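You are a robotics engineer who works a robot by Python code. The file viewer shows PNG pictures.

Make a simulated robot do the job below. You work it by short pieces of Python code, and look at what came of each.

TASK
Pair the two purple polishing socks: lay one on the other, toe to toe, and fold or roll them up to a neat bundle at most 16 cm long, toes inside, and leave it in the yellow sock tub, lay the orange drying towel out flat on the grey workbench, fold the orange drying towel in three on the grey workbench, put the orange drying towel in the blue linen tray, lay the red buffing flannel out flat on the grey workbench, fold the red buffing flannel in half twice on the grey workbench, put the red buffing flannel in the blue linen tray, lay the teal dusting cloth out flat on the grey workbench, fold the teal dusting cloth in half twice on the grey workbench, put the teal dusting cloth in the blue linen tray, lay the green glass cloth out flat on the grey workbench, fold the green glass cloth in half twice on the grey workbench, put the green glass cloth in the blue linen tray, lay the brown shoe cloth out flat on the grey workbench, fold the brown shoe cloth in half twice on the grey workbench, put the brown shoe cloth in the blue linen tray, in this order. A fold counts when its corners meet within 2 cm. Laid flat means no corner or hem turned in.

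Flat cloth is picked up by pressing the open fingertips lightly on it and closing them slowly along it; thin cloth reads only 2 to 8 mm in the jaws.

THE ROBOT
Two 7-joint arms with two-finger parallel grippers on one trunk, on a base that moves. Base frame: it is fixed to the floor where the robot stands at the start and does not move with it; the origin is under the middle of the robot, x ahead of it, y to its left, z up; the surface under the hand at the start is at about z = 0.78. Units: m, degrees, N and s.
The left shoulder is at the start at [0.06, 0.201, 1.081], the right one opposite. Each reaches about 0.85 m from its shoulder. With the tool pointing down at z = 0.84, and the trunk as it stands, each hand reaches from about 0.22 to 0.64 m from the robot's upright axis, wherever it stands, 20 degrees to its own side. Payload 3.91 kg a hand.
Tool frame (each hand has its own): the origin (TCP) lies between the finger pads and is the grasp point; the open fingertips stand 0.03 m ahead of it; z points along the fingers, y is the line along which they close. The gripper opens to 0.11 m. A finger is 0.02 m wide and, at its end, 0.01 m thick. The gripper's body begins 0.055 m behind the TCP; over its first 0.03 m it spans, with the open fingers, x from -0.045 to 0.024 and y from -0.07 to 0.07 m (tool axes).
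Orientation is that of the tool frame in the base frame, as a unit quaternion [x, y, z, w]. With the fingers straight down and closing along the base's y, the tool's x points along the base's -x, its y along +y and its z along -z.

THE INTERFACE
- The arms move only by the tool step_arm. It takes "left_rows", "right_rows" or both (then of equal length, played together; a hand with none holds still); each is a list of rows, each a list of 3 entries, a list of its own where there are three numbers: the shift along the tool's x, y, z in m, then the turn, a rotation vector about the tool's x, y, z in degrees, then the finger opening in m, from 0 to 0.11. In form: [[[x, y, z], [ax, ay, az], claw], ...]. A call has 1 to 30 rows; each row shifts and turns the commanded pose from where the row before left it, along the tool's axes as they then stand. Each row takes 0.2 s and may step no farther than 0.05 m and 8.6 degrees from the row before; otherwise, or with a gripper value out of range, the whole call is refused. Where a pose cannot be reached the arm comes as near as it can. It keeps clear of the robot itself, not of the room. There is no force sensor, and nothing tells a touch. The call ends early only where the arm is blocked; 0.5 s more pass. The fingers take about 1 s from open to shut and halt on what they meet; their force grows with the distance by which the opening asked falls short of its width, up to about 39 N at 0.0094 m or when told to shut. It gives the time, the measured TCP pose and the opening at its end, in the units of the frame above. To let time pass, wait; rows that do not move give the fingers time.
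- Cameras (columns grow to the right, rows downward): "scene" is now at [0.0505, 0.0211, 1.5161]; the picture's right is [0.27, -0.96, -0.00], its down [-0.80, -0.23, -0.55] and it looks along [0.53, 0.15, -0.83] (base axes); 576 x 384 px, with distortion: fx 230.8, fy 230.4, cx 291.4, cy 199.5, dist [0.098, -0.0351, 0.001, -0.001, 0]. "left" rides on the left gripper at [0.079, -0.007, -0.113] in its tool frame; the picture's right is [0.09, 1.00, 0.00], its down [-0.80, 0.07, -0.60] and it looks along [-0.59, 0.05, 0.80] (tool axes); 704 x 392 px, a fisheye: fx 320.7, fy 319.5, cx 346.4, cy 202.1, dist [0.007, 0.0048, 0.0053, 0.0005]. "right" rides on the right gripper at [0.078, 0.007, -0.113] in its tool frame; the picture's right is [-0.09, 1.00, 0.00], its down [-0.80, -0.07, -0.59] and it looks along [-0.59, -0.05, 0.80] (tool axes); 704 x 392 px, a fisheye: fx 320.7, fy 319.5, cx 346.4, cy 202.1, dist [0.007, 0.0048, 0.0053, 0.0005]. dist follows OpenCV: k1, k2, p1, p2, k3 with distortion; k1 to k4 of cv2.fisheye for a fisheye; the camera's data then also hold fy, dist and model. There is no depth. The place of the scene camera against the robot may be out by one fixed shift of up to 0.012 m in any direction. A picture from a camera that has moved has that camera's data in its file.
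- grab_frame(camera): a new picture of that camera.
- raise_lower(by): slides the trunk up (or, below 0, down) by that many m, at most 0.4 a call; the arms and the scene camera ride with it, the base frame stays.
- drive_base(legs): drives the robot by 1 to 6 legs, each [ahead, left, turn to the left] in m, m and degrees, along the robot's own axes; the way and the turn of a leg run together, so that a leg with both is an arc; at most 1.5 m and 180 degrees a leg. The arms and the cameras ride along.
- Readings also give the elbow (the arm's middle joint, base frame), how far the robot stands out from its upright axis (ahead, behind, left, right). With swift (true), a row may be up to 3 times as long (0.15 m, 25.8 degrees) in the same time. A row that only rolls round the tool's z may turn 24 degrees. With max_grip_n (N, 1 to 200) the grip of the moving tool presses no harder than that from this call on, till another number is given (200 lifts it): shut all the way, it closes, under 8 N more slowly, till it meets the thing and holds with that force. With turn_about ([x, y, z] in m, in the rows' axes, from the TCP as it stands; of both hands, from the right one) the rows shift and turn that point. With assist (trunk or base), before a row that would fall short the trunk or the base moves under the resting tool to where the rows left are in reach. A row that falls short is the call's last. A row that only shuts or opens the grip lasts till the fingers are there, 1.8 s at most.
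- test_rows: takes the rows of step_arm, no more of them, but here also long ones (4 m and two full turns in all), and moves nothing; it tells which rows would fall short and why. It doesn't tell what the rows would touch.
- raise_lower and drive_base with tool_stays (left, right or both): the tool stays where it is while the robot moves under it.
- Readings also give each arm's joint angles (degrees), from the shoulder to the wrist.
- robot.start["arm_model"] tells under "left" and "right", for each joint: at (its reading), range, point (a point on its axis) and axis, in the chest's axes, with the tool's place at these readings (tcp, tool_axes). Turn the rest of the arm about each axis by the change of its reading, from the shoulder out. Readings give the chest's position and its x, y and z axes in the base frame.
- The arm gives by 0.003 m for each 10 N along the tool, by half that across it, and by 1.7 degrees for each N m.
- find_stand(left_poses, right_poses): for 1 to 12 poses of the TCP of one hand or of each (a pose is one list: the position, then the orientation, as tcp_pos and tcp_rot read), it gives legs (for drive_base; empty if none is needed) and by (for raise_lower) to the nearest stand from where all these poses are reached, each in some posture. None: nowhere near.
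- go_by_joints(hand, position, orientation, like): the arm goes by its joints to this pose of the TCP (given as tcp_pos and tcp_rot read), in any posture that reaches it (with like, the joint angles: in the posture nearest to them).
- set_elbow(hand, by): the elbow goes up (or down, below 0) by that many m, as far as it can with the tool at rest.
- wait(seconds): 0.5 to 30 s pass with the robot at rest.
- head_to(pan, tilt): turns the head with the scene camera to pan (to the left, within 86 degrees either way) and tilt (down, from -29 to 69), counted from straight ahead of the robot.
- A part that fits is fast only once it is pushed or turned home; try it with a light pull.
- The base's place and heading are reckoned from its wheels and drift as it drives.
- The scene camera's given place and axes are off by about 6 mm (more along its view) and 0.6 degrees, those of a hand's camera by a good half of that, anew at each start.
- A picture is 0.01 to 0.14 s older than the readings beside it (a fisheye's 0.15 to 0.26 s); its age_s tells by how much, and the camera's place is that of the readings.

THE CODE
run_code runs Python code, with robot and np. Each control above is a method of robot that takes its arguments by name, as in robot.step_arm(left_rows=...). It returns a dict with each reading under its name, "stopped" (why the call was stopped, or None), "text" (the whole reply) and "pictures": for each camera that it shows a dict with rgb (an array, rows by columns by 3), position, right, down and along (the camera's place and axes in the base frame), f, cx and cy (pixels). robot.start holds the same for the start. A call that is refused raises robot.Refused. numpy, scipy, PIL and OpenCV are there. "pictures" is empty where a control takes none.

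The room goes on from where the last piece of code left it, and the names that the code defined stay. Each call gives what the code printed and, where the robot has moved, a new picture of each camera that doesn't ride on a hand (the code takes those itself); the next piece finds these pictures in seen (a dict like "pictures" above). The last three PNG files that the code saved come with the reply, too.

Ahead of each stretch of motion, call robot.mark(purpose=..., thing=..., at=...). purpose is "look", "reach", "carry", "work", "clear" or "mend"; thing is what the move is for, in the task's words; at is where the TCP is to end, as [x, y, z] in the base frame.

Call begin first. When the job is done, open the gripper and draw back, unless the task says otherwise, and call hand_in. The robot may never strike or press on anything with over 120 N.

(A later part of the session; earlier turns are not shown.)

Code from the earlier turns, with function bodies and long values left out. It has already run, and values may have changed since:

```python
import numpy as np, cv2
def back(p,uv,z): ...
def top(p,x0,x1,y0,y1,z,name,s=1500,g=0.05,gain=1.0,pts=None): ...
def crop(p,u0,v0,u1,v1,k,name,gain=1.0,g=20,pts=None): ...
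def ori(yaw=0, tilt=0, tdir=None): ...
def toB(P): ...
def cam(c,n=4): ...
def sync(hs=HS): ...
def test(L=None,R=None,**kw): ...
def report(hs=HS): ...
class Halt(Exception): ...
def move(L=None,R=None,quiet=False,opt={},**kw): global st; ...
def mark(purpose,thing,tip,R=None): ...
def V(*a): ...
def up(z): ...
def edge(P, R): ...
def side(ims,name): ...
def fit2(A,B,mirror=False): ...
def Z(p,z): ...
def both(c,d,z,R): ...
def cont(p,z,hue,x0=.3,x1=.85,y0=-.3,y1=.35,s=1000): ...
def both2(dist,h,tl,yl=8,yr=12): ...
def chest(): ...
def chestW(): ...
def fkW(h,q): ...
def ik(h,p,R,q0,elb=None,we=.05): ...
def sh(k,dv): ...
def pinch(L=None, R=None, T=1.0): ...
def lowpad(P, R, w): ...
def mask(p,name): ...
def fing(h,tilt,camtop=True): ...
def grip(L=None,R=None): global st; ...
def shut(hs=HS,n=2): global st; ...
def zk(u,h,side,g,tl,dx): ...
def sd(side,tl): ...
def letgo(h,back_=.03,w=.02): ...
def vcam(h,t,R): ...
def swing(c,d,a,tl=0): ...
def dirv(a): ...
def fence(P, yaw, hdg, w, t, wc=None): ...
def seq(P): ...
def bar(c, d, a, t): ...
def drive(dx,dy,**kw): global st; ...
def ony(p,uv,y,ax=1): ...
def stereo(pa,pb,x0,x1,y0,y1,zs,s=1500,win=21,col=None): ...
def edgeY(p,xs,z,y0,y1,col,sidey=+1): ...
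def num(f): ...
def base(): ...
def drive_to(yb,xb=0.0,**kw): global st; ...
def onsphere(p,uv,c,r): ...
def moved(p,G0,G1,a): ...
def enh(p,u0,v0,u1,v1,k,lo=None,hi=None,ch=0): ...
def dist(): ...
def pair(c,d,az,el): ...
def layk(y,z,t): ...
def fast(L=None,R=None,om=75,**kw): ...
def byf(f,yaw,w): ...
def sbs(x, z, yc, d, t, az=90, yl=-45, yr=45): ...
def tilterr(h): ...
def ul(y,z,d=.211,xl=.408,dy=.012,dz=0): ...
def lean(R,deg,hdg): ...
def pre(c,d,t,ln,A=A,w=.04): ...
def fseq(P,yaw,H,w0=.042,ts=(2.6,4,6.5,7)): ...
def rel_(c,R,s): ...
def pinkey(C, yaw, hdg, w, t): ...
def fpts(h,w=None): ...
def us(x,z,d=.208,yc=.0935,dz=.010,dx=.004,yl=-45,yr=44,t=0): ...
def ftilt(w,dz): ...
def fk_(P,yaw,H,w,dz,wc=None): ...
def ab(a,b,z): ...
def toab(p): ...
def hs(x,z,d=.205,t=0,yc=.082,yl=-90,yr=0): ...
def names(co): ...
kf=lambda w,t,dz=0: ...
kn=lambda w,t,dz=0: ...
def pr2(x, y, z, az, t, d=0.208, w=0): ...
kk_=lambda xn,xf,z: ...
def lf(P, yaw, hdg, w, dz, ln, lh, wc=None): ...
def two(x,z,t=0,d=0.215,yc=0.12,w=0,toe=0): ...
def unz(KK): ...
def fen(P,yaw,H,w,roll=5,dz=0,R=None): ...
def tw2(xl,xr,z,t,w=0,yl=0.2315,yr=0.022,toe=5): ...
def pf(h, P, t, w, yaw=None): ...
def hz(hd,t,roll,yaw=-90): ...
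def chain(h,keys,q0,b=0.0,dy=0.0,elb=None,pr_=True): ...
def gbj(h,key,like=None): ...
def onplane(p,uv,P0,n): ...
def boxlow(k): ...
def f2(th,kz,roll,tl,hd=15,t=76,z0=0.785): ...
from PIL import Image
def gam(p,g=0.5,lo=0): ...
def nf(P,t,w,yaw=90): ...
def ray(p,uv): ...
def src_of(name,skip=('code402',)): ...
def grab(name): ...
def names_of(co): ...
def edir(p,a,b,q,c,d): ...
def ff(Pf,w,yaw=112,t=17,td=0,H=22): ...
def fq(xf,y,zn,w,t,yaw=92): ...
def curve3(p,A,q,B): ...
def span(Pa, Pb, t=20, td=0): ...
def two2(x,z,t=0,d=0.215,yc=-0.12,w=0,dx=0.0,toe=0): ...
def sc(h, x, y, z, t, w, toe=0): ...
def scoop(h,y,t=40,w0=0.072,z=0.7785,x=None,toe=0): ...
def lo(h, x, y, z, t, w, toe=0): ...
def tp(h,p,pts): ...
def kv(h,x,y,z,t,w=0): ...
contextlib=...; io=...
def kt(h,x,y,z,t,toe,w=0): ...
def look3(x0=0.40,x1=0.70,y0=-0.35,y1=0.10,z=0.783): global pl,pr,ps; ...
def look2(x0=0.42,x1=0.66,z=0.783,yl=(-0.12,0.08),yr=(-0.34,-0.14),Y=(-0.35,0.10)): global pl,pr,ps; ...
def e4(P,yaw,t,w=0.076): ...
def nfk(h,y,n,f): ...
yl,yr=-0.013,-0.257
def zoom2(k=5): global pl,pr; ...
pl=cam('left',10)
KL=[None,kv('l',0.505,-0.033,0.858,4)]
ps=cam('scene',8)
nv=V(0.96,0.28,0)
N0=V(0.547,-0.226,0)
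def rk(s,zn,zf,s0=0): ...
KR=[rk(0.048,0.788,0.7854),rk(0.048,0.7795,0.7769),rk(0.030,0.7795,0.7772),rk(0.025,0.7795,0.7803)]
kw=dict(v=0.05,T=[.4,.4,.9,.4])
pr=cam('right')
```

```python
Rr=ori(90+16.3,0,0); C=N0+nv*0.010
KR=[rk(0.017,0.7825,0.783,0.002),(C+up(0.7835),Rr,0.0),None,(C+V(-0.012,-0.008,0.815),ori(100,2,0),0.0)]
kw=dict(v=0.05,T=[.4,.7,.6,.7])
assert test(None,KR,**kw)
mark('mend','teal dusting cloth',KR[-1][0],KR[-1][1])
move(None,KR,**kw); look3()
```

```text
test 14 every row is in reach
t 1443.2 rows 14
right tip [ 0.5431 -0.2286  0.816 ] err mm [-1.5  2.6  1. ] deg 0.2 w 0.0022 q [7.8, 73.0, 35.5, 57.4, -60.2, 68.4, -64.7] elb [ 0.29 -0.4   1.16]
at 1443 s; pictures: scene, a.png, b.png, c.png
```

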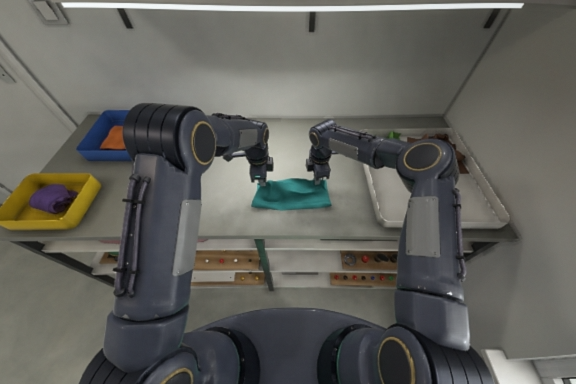

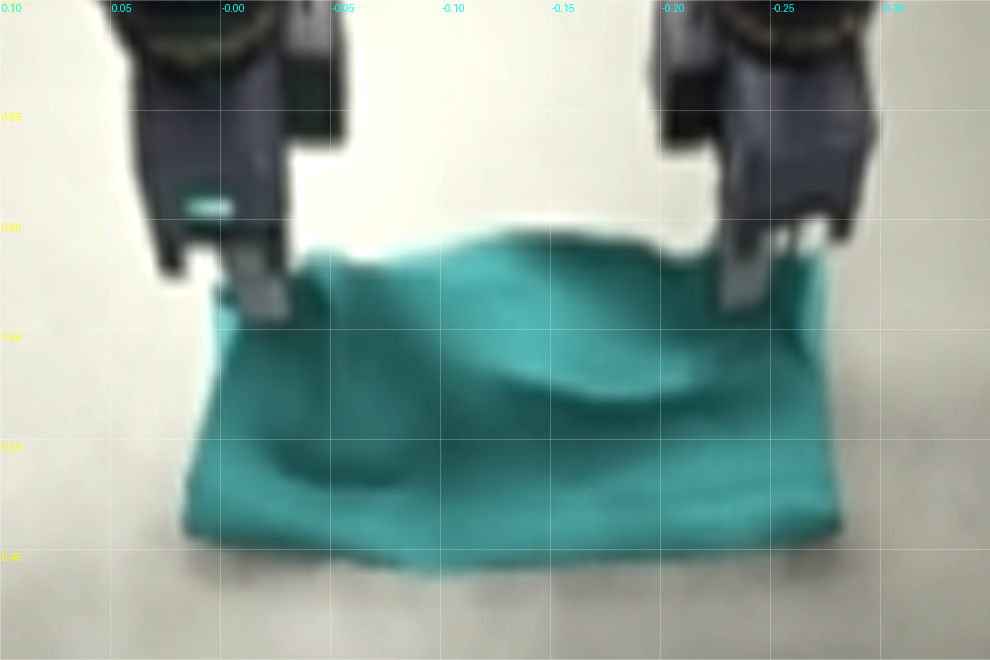

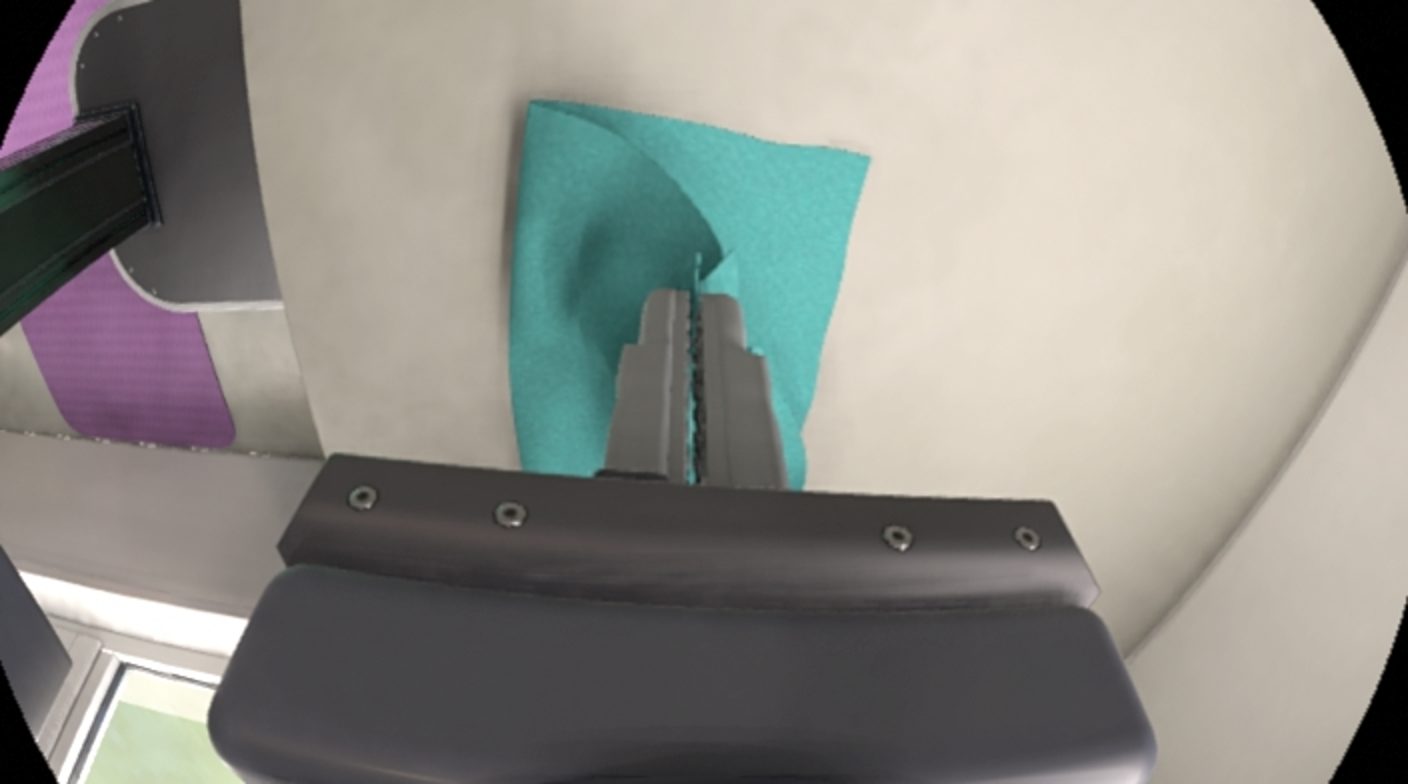

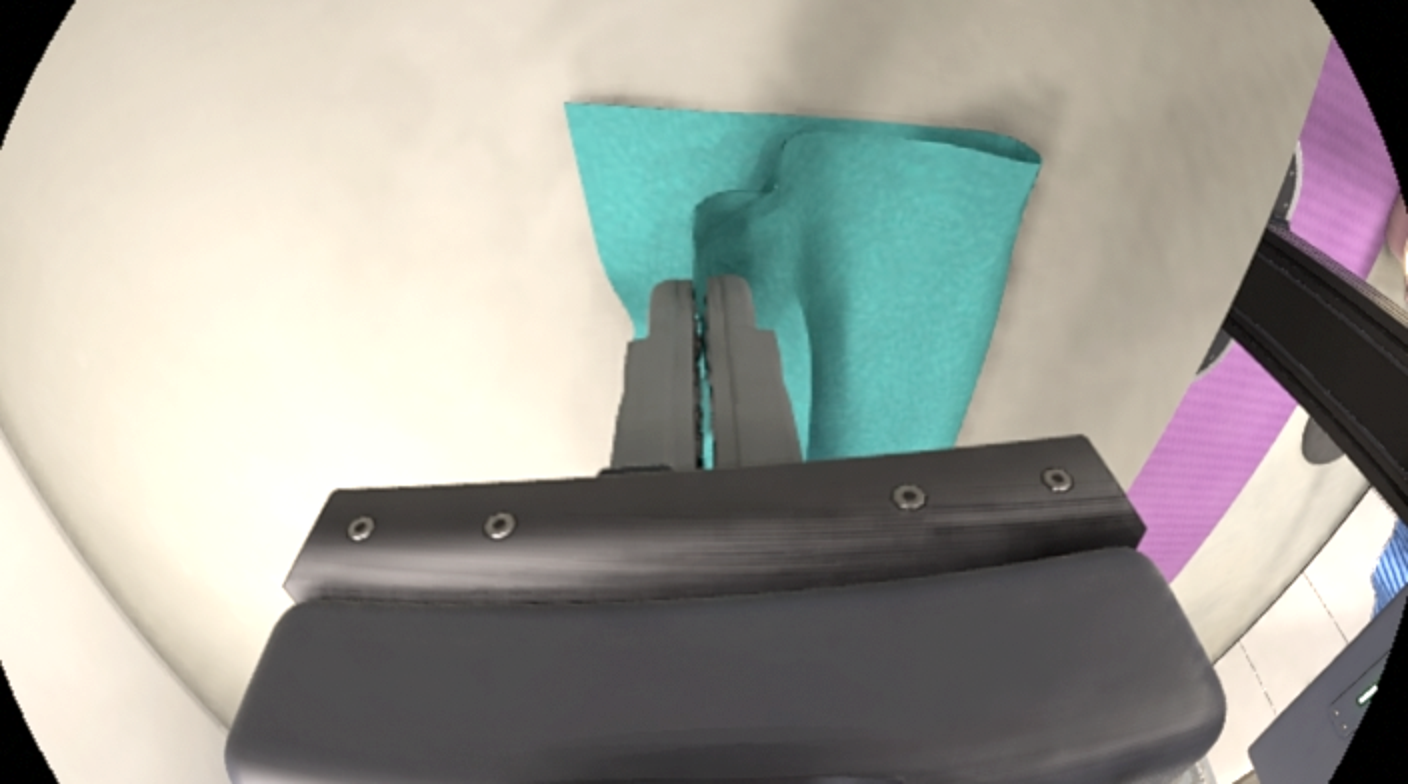

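```python
KL=[kt('l',0.485,-0.02,0.872,-3,2),kt('l',0.455,-0.014,0.892,-10,3),kt('l',0.424,-0.012,0.898,-15,3)]
KR=[(V(0.505,-0.239,0.858),ori(95,-3,0),0),kt('r',0.468,-0.246,0.888,-10,3),kt('r',0.434,-0.248,0.899,-15,3)]
assert test(KL,KR,v=0.08)
mark('mend','teal dusting cloth',KL[-1][0],KL[-1][1])
move(KL,KR,v=0.08); look2(0.38,0.62,z=0.781); side([Image.fromarray(gam(pl,0.8)['rgb'].astype(np.uint8)),Image.fromarray(gam(pr,0.7)['rgb'].astype(np.uint8))],'c.png')
```

```text
test 11 every row is in reach
t 1445.9 rows 11
left tip [ 0.425  -0.0106  0.8996] err mm [1.  1.4 1.6] deg 0.3 w 0.002 q [-18.0, 53.7, -14.1, 73.5, -3.3, 70.8, -78.1] elb [0.23 0.06 1.3 ]
right tip [ 0.4324 -0.2456  0.8985] err mm [-1.6  2.4 -0.5] deg 0.3 w 0.0022 q [13.1, 59.5, 40.2, 72.1, -45.4, 82.9, -53.9] elb [ 0.25 -0.44  1.22]
at 1446 s; pictures: scene, a.png, b.png, c.png
```

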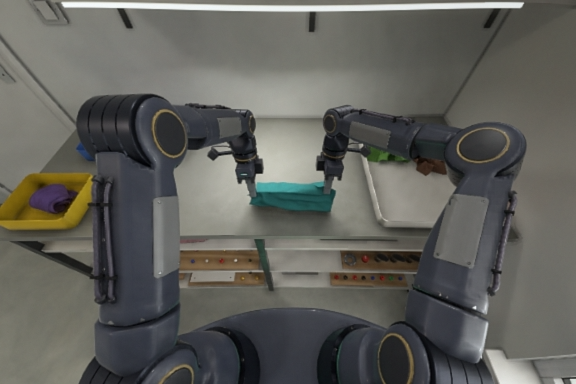

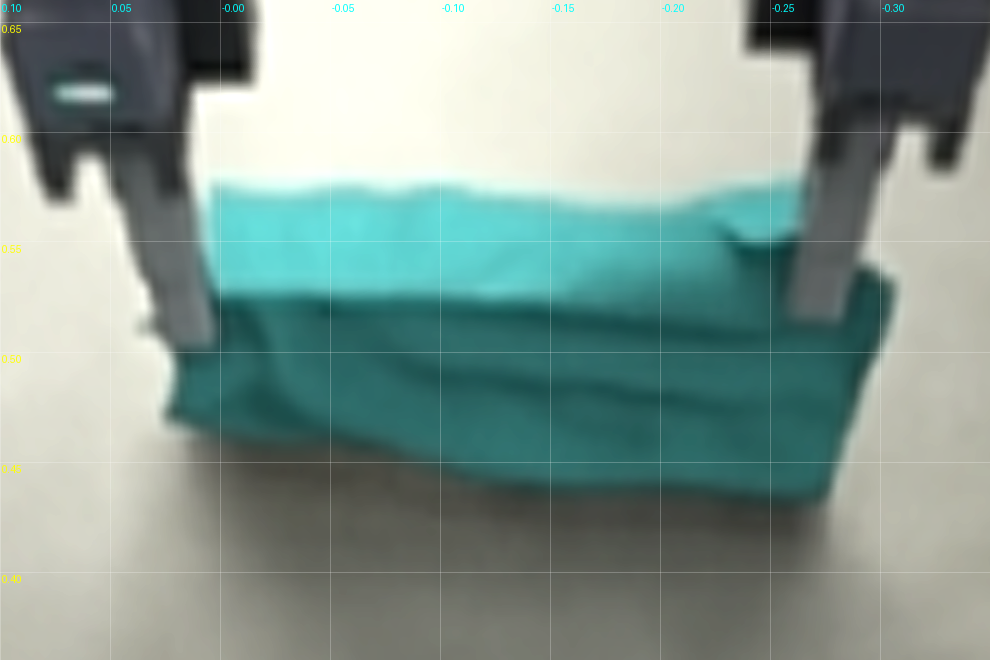

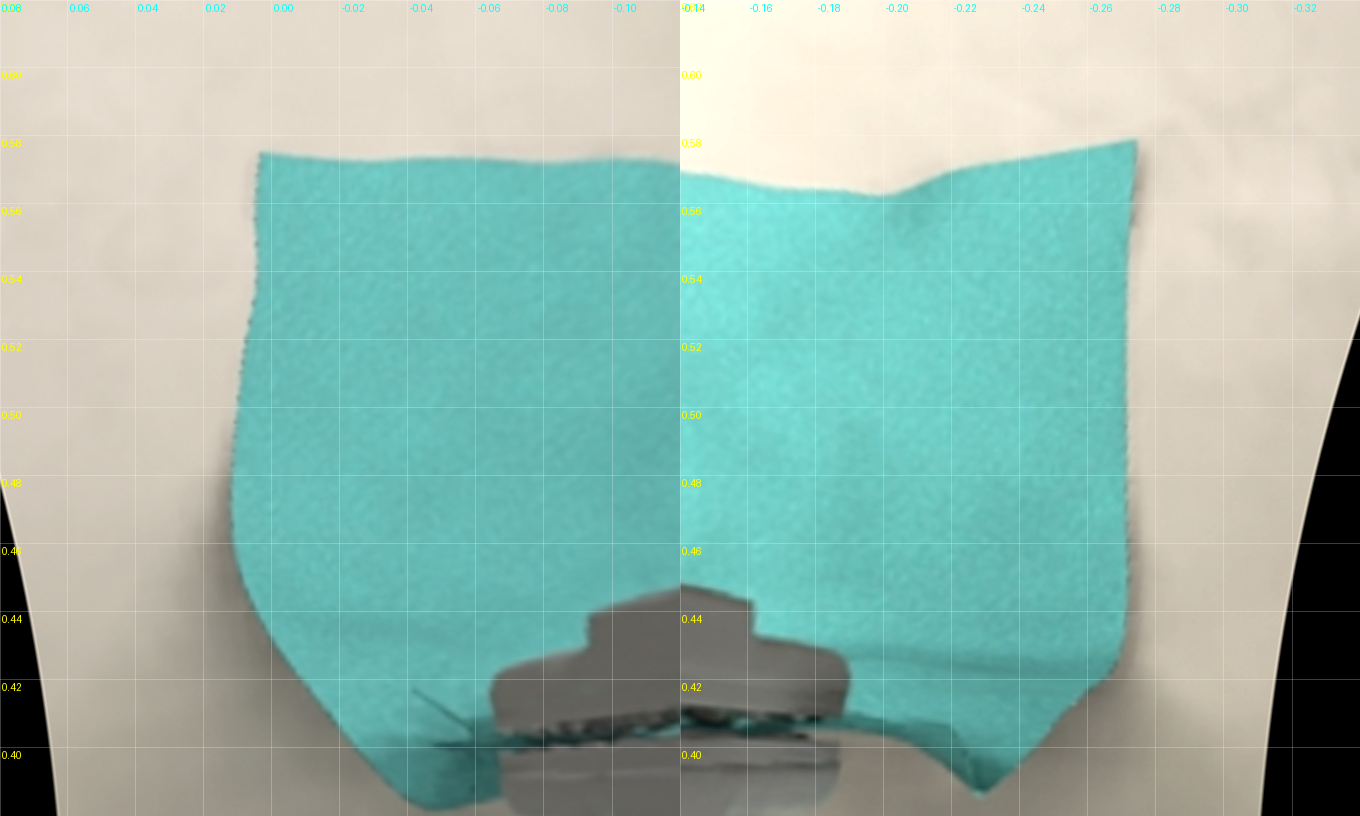

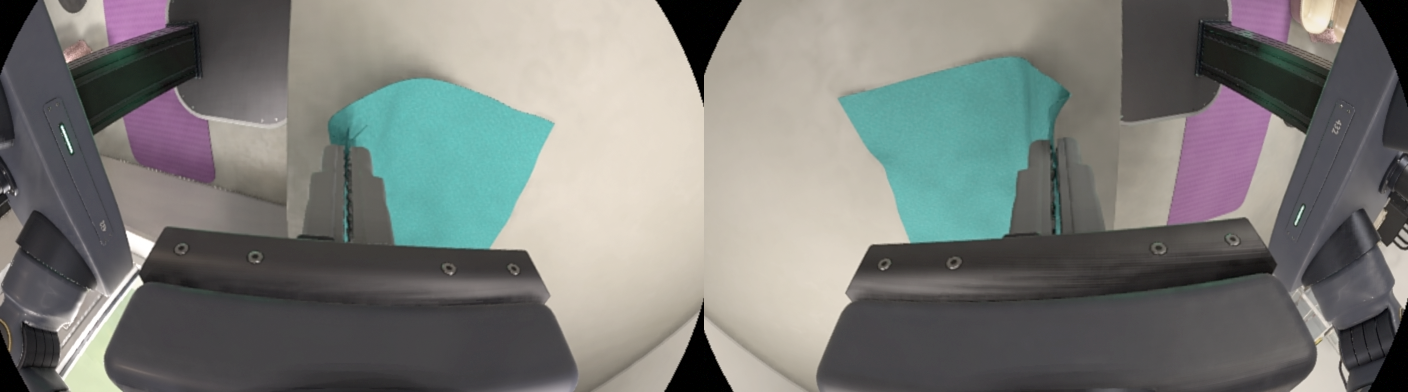

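```python
KL=[kt('l',0.418,-0.013,0.870,-13,3)]
KR=[kt('r',0.436,-0.249,0.895,-14,3)]
mark('mend','teal dusting cloth',KL[-1][0],KL[-1][1])
move(KL,KR,v=0.05); look2(0.38,0.62,z=0.781)
```

```text
t 1447.6 rows 5
left tip [ 0.4181 -0.0113  0.8705] err mm [0.1 1.7 0.5] deg 0.2 w 0.002 q [-17.6, 54.7, -14.0, 77.5, -3.8, 64.2, -77.9] elb [0.23 0.07 1.29]
right tip [ 0.435  -0.248   0.8961] err mm [-1.   1.   1.1] deg 0.2 w 0.0022 q [13.2, 59.5, 39.9, 72.6, -46.0, 81.8, -53.7] elb [ 0.25 -0.45  1.22]
at 1448 s; pictures: scene, a.png, b.png
```

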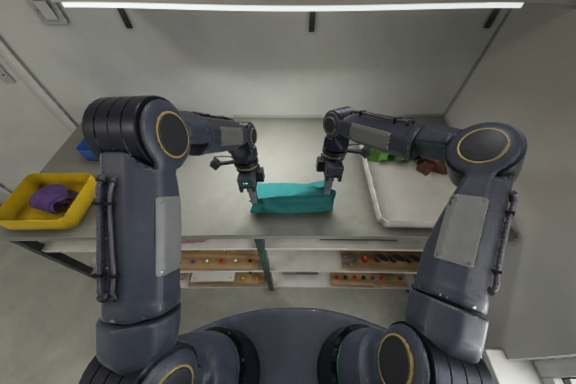

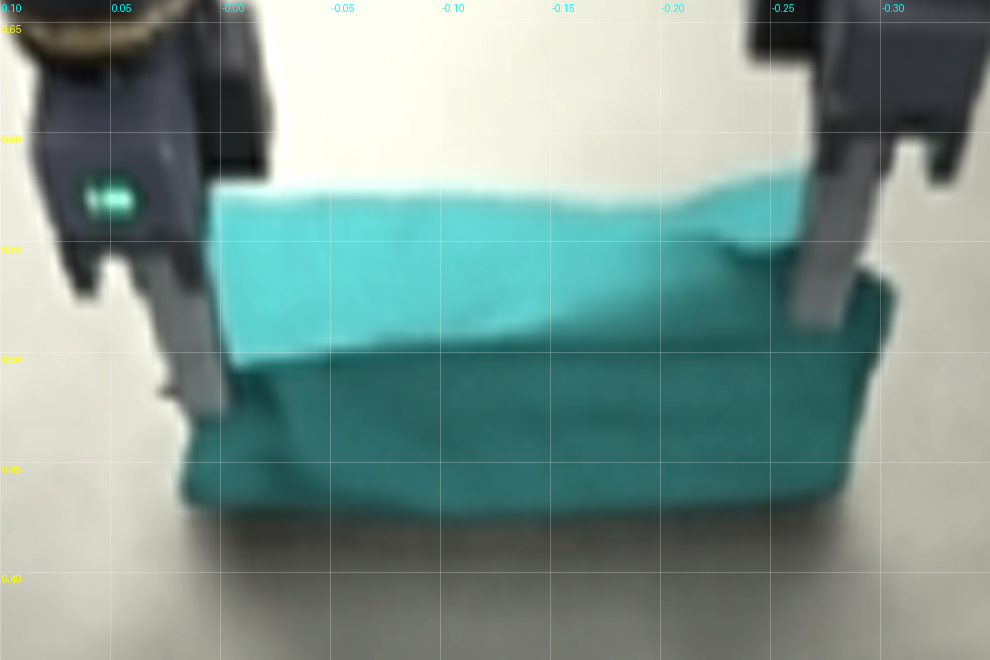

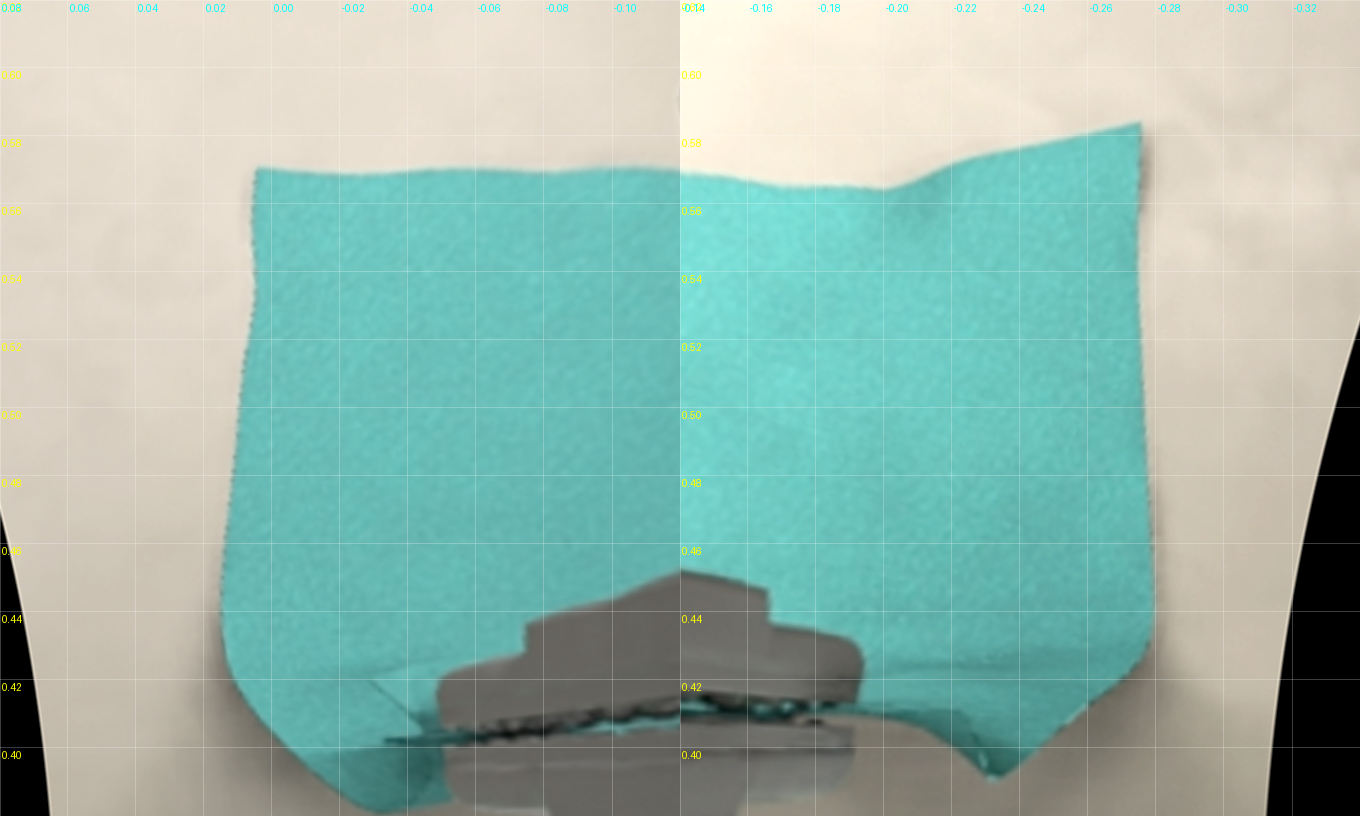

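```python
KL=[kt('l',0.418,-0.013,0.863,-13,3),kt('l',0.455,-0.013,0.836,-12,3),kt('l',0.485,-0.013,0.81,-11,3),kt('l',0.503,-0.013,0.793,-10,3)]
KR=[kt('r',0.442,-0.250,0.890,-14,3),kt('r',0.478,-0.250,0.857,-12,3),kt('r',0.518,-0.251,0.818,-10,3),kt('r',0.542,-0.251,0.793,-8,3)]
assert test(KL,KR,v=0.07)
mark('work','teal dusting cloth',KL[-1][0],KL[-1][1])
move(KL,KR,v=0.07); look2(0.38,0.62,z=0.782)
```

```text
test 13 every row is in reach
t 1451.1 rows 13
left tip [ 0.5036 -0.0102  0.7938] err mm [0.6 2.8 0.8] deg 0.2 w 0.002 q [-11.0, 72.6, -12.5, 53.2, -3.9, 66.5, -80.4] elb [0.29 0.06 1.2 ]
right tip [ 0.5401 -0.2475  0.7934] err mm [-1.9  3.5  0.4] deg 0.4 w 0.0022 q [8.0, 79.9, 35.8, 42.7, -53.1, 78.8, -66.3] elb [ 0.3  -0.39  1.12]
at 1451 s; pictures: scene, a.png, b.png
```

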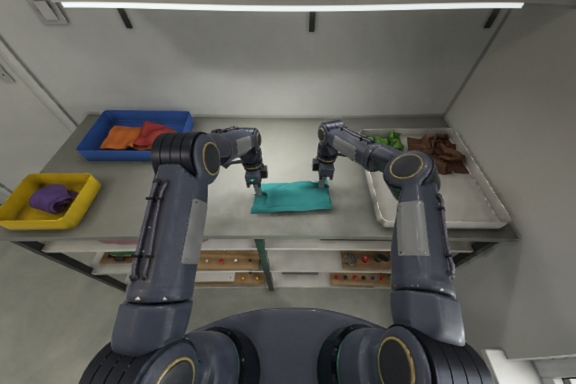

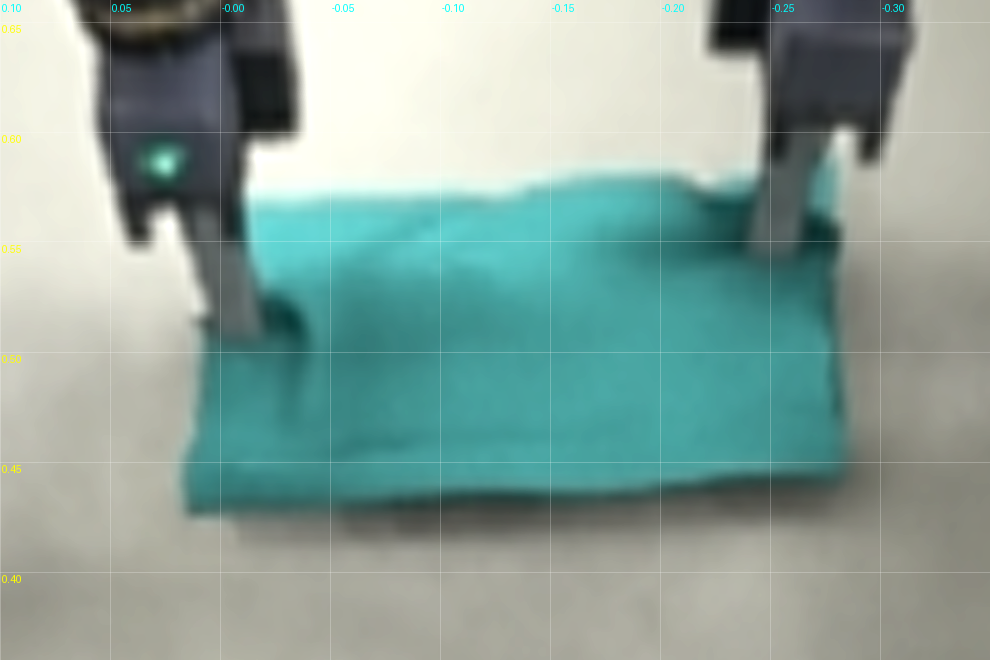

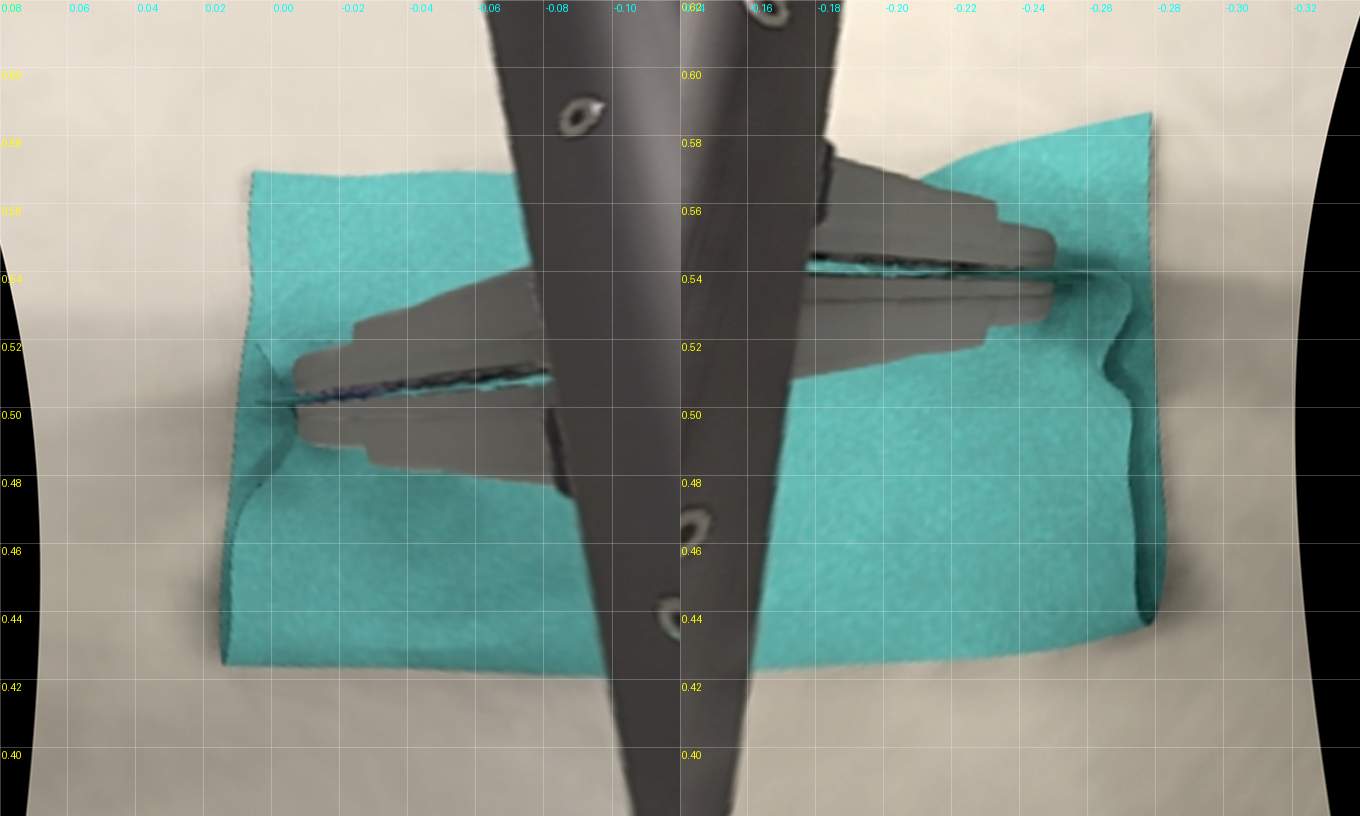

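```python
KL=[kt('l',0.508,-0.012,0.792,-9,3,0.0),kt('l',0.514,-0.012,0.792,-8,3,0.012),kt('l',0.535,-0.012,0.790,-5,2,0.014),kt('l',0.556,-0.012,0.789,-2,0,0.016)]
KR=[kt('r',0.548,-0.253,0.792,-7,3,0.0),kt('r',0.554,-0.254,0.791,-6,3,0.012),kt('r',0.568,-0.255,0.789,-4,2,0.016),kt('r',0.584,-0.256,0.788,-1,0,0.02)]
kw=dict(v=0.04,T=[.3,.6,.7,.7])
assert test(KL,KR,**kw)
mark('work','teal dusting cloth',KL[-1][0],KL[-1][1])
move(KL,KR,**kw); look2(0.40,0.62,z=0.782)
```

```text
test 13 every row is in reach
t 1454.4 rows 13
left tip [ 0.5567 -0.0084  0.7894] err mm [0.7 3.6 0.4] deg 0.4 w 0.0157 q [-11.5, 77.0, -14.2, 44.5, -6.4, 63.3, -79.2] elb [0.29 0.04 1.18]
right tip [ 0.584  -0.2549  0.7883] err mm [0.  1.1 0.3] deg 0.4 w 0.0199 q [5.1, 82.7, 33.5, 35.1, -55.8, 75.0, -68.7] elb [ 0.31 -0.37  1.11]
at 1454 s; pictures: scene, a.png, b.png
```

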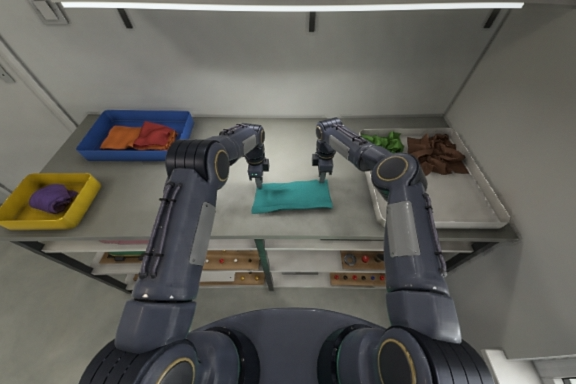

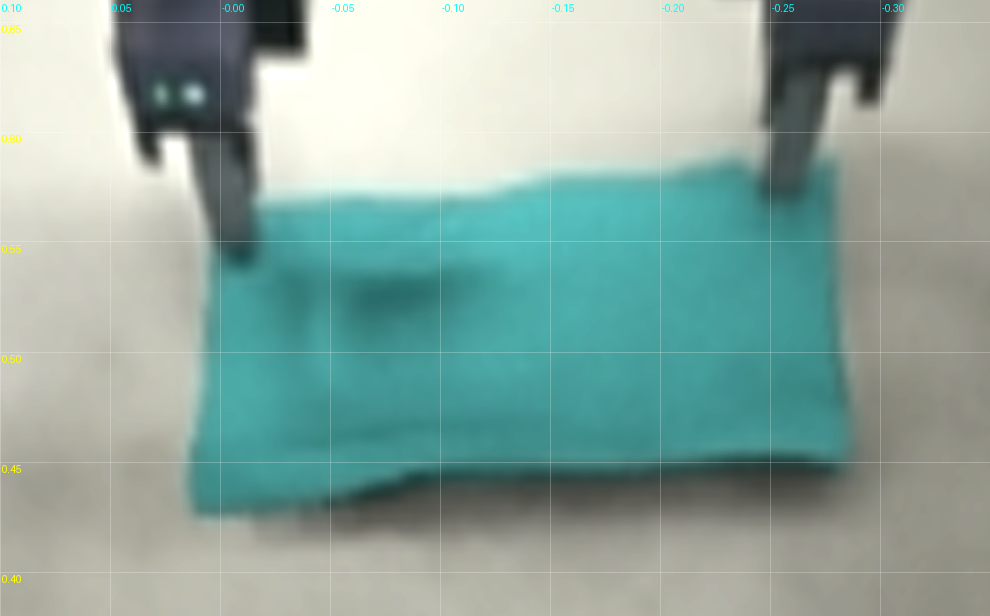

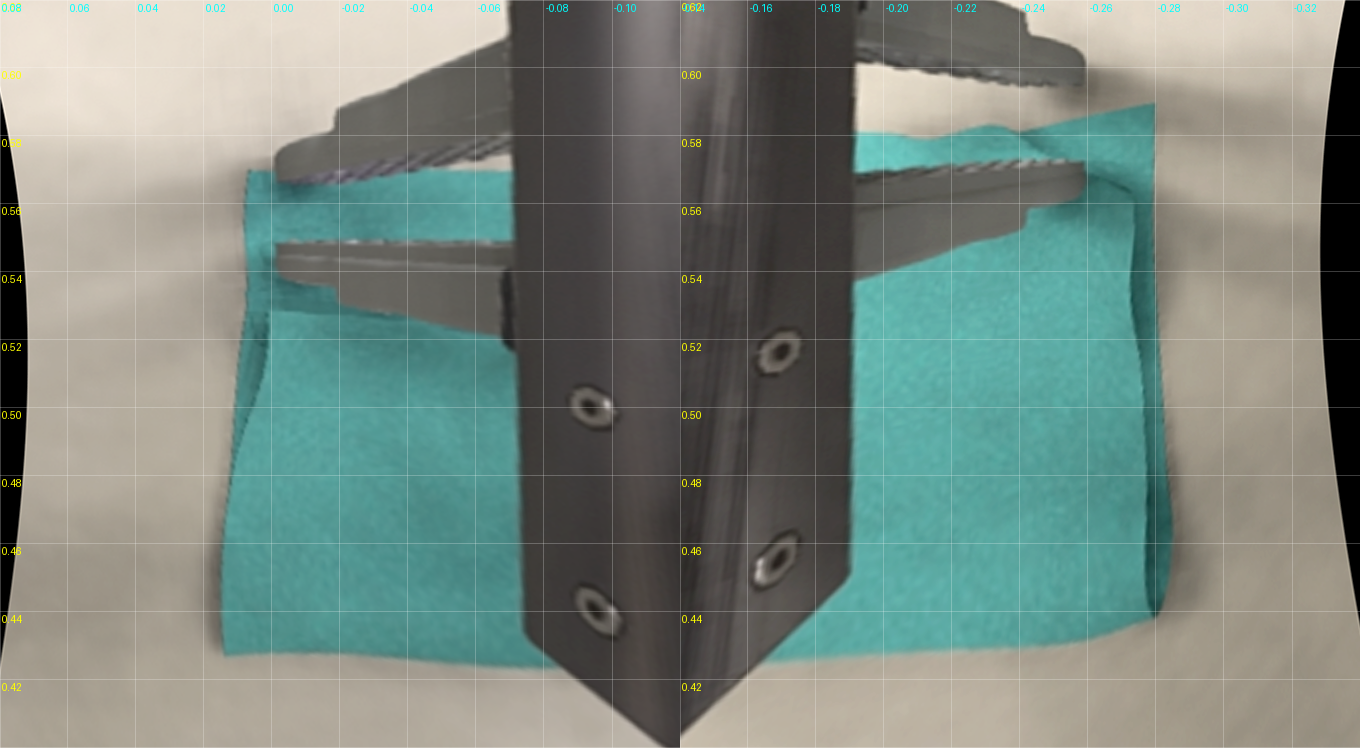

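```python
pl=cam('left',10); pr=cam('right',10)
crop(gam(pl,0.8),200,80,400,220,6,'a.png',g=0,gain=1.15); crop(gam(pr,0.8),300,70,500,210,6,'b.png',g=0,gain=1.4)
```

```text
at 1454 s; pictures: a.png, b.png
```

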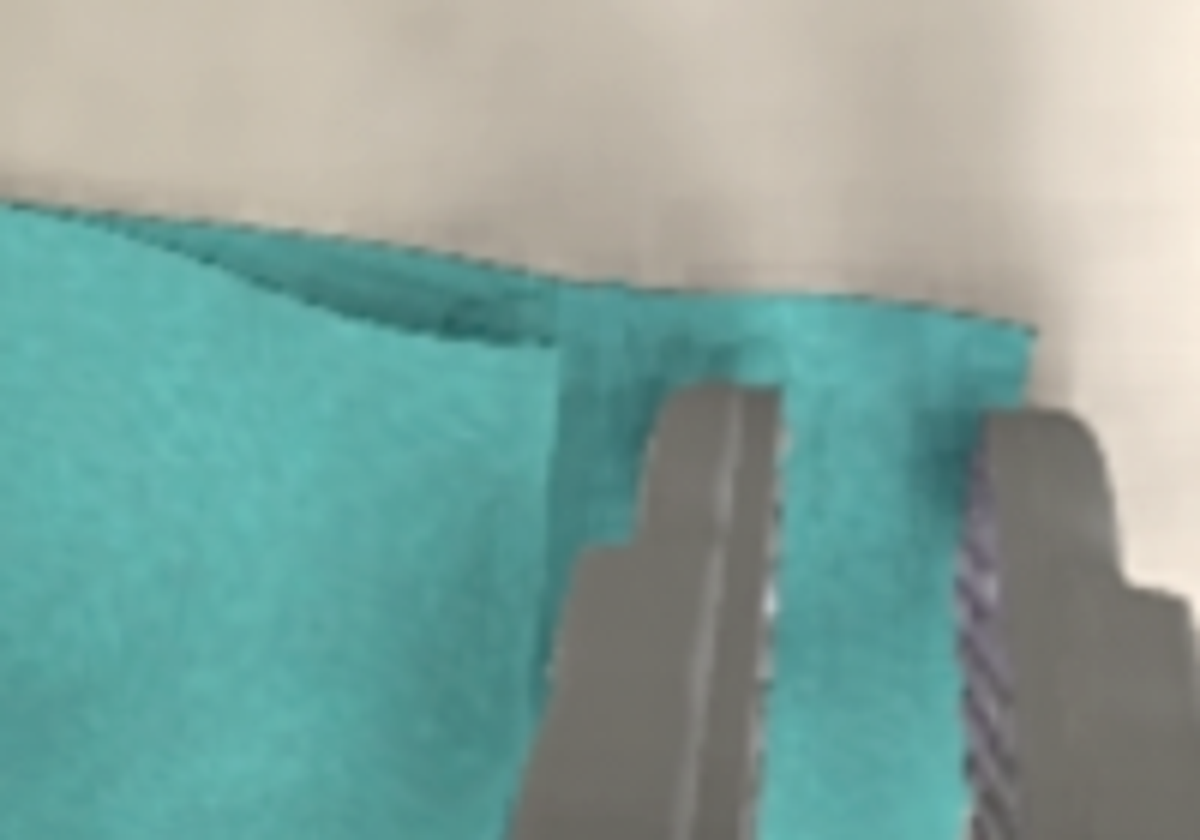

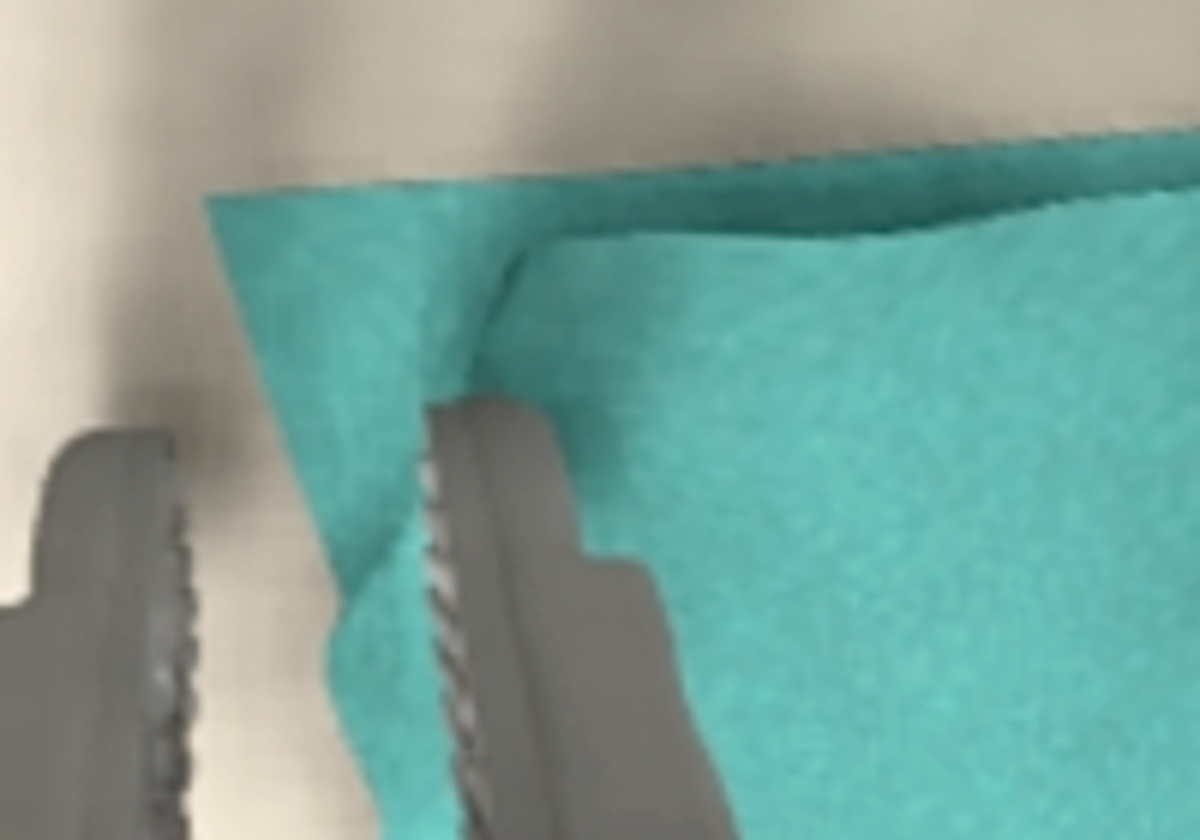

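```python
def qt(L_,R_,**kw):
    b=io.StringIO()
    with contextlib.redirect_stdout(b): r=test(L_,R_,**kw)
    return r,b.getvalue()[:260]
upL=kv('l',0.50,-0.012,0.88,0,0.04); upR=kv('r',0.50,-0.256,0.88,0,0.04)
# in-line along x, closing along y
for name,far,yawF,yawN in (('left far','l',180,0),('right far','r',180,0)):
  for lean in (0,10,18):
    sg=-1 if far=='l' else 1
    F=[upL if far=='l' else upR,(V(0.56,-0.13-sg*0.07,0.88),ori(sg*135,lean/2,180),0.05),(V(0.535,-0.13,0.82),ori(sg*179,lean,180),0.05),(V(0.535,-0.13,0.782),ori(sg*179,lean,180),0.05)]
    N=[upR if far=='l' else upL,(V(0.41,-0.13+sg*0.07,0.88),ori(-sg*45,lean/2,0),0.05),(V(0.43,-0.13,0.82),ori(0,lean,0),0.05),(V(0.43,-0.13,0.782),ori(0,lean,0),0.05)]
    print(name,lean,qt(F,N) if far=='l' else qt(N,F))
# side by side along y
for d in (0.105,):
  for toe in (0,8,15):
    print('side',toe,qt([upL,kt('l',0.48,-0.13+d/2,0.83,0,toe,0.05),kt('l',0.48,-0.13+d/2,0.782,0,toe,0.05)],[upR,kt('r',0.48,-0.13-d/2,0.83,0,toe,0.05),kt('r',0.48,-0.13-d/2,0.782,0,toe,0.05)]))
```

```text
left far 0 (True, 'test 20 every row is in reach\n')
left far 10 (True, 'test 20 every row is in reach\n')
left far 18 (False, 'test 21 left hand would fall short: row 14, 15, 16, 17, 18, 20 (row 14: joint 4 at its end (1 is at the shoulder); short by 0.007 m and 4.0 degrees; no clear posture reaches the last pose from here; it does with the base 0.1 m ahead and 0.0 to the left; it doe')
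right far 0 (False, 'test 20 right hand would fall short: row 18 (row 18: the arm would meet the other arm; short by 0.011 m and 2.0 degrees; another posture of the arm reaches the last pose; with assist the robot looks for a place from which the rows are in reach)\n')
right far 10 (True, 'test 20 every row is in reach\n')
right far 18 (False, 'test 21 right hand would fall short: row 15, 16, 17, 19 (row 15: joint 4 at its end (1 is at the shoulder); short by 0.006 m and 4.0 degrees; no clear posture reaches the last pose from here; it does with the base 0.1 m ahead and 0.0 to the left; it does with ')
side 0 (True, 'test 8 every row is in reach\n')
side 8 (True, 'test 8 every row is in reach\n')
side 15 (True, 'test 8 every row is in reach\n')
at 1454 s; pictures: scene
```

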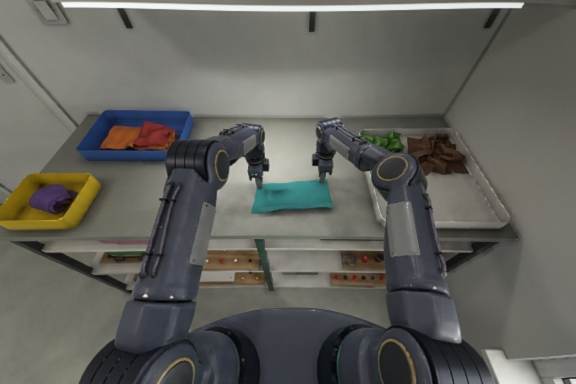

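```python
yl,yr=-0.011,-0.259
KL=[kv('l',0.556,-0.011,0.815,0,0.025),kv('l',0.47,yl,0.83,3,0.042),nfk('l',yl,(0.419,0.80),(0.461,0.8028))]
KR=[kv('r',0.584,-0.256,0.815,0,0.025),kv('r',0.48,yr,0.83,3,0.042),nfk('r',yr,(0.424,0.80),(0.466,0.8028))]
assert test(KL,KR,v=0.12)
mark('mend','teal dusting cloth',KL[-1][0],KL[-1][1])
move(KL,KR,v=[0.08,0.14,0.1]); look2(0.39,0.61,z=0.784)
```

```text
test 9 every row is in reach
t 1456.5 rows 9
left tip [ 0.4392 -0.0098  0.801 ] err mm [-0.8  1.2 -0.4] deg 0.5 w 0.0422 q [-21.8, 58.0, -19.3, 89.7, -7.4, 33.7, -73.4] elb [0.24 0.04 1.28]
right tip [ 0.4444 -0.2577  0.8011] err mm [-0.6  1.3 -0.3] deg 0.3 w 0.0411 q [14.2, 60.1, 30.4, 89.0, -64.4, 53.2, -39.9] elb [ 0.25 -0.45  1.21]
at 1457 s; pictures: scene, a.png, b.png
```

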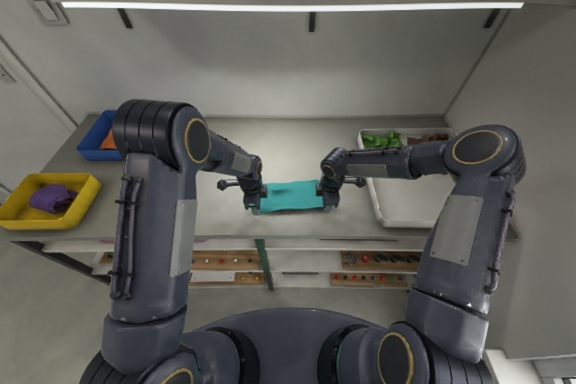

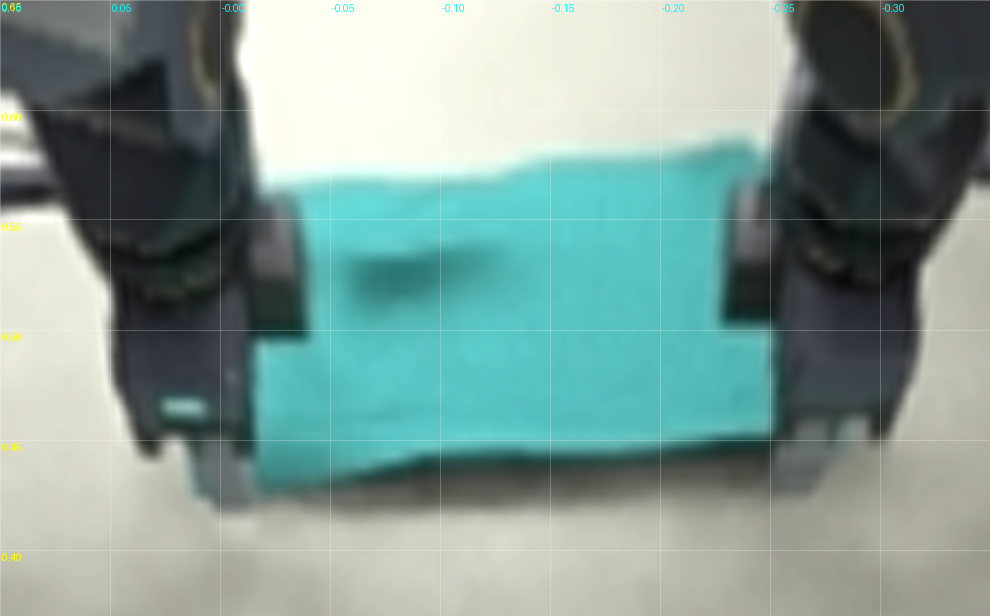

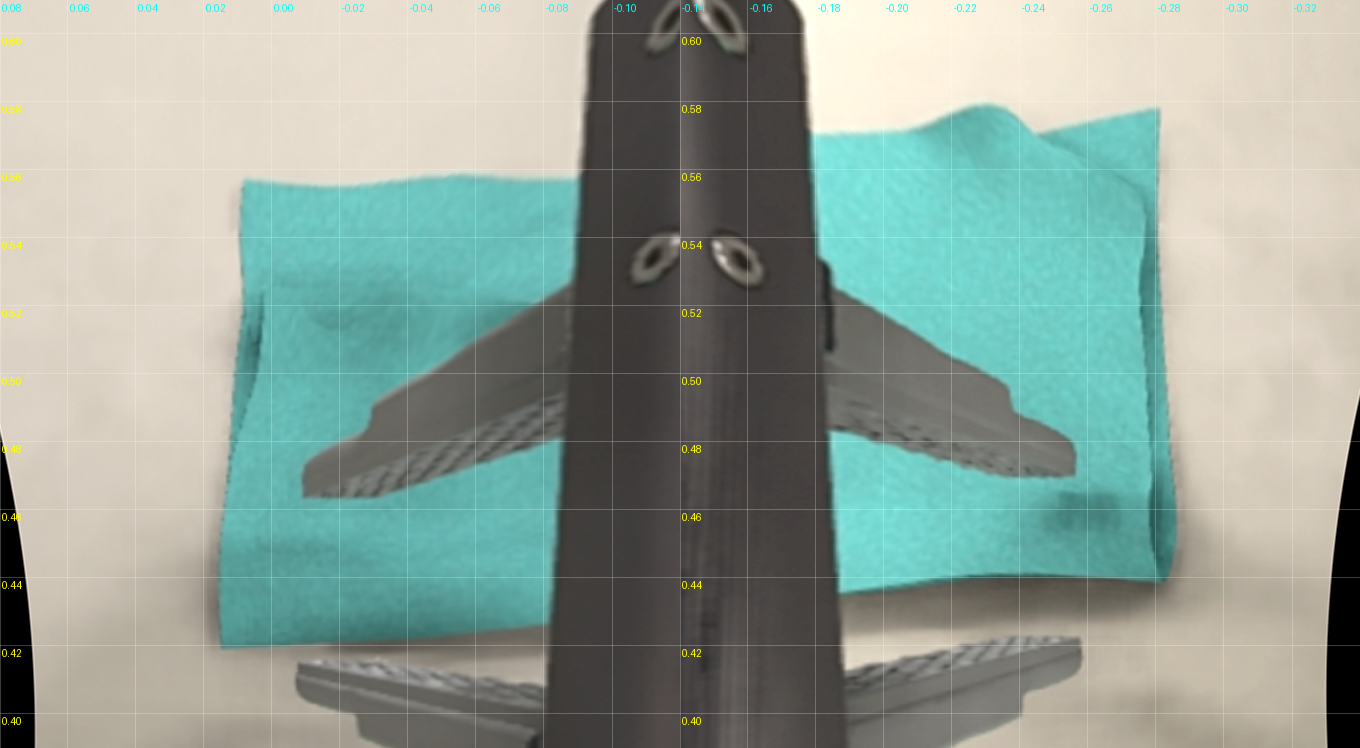

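```python
xl,xr=0.414,0.433
KL=[nfk('l',yl,(xl,0.786),(xl+0.04,0.788)),nfk('l',yl,(xl,0.7775),(xl+0.04,0.7795)),nfk('l',yl,(xl+0.001,0.7785),(xl+0.021,0.7795)),kv('l',xl+0.004,yl,0.7793,3,0.0),None,kv('l',xl+0.012,yl,0.815,4,0.0)]
KR=[nfk('r',yr,(xr,0.786),(xr+0.04,0.788)),nfk('r',yr,(xr,0.7772),(xr+0.04,0.7792)),nfk('r',yr,(xr+0.001,0.7782),(xr+0.021,0.7792)),kv('r',xr+0.004,yr,0.779,3,0.0),None,kv('r',xr+0.008,yr,0.815,4,0.0)]
kw=dict(v=0.06,T=[.3,.3,.9,.9,.6,.6])
assert test(KL,KR,**kw)
mark('mend','teal dusting cloth',KL[3][0],KL[3][1])
move(KL,KR,**kw); look3(0.35,0.65)
```

```text
test 20 every row is in reach
t 1466.1 rows 20
left tip [ 0.426  -0.0101  0.8166] err mm [-0.   0.9  1.6] deg 0.4 w 0.002 q [-22.9, 54.9, -19.2, 92.5, -8.2, 34.1, -72.4] elb [0.22 0.04 1.3 ]
right tip [ 0.4401 -0.2576  0.8165] err mm [-0.9  1.4  1.5] deg 0.1 w 0.0021 q [14.4, 57.9, 31.7, 90.5, -63.5, 54.3, -39.5] elb [ 0.25 -0.45  1.22]
at 1466 s; pictures: scene, a.png, b.png, c.png
```

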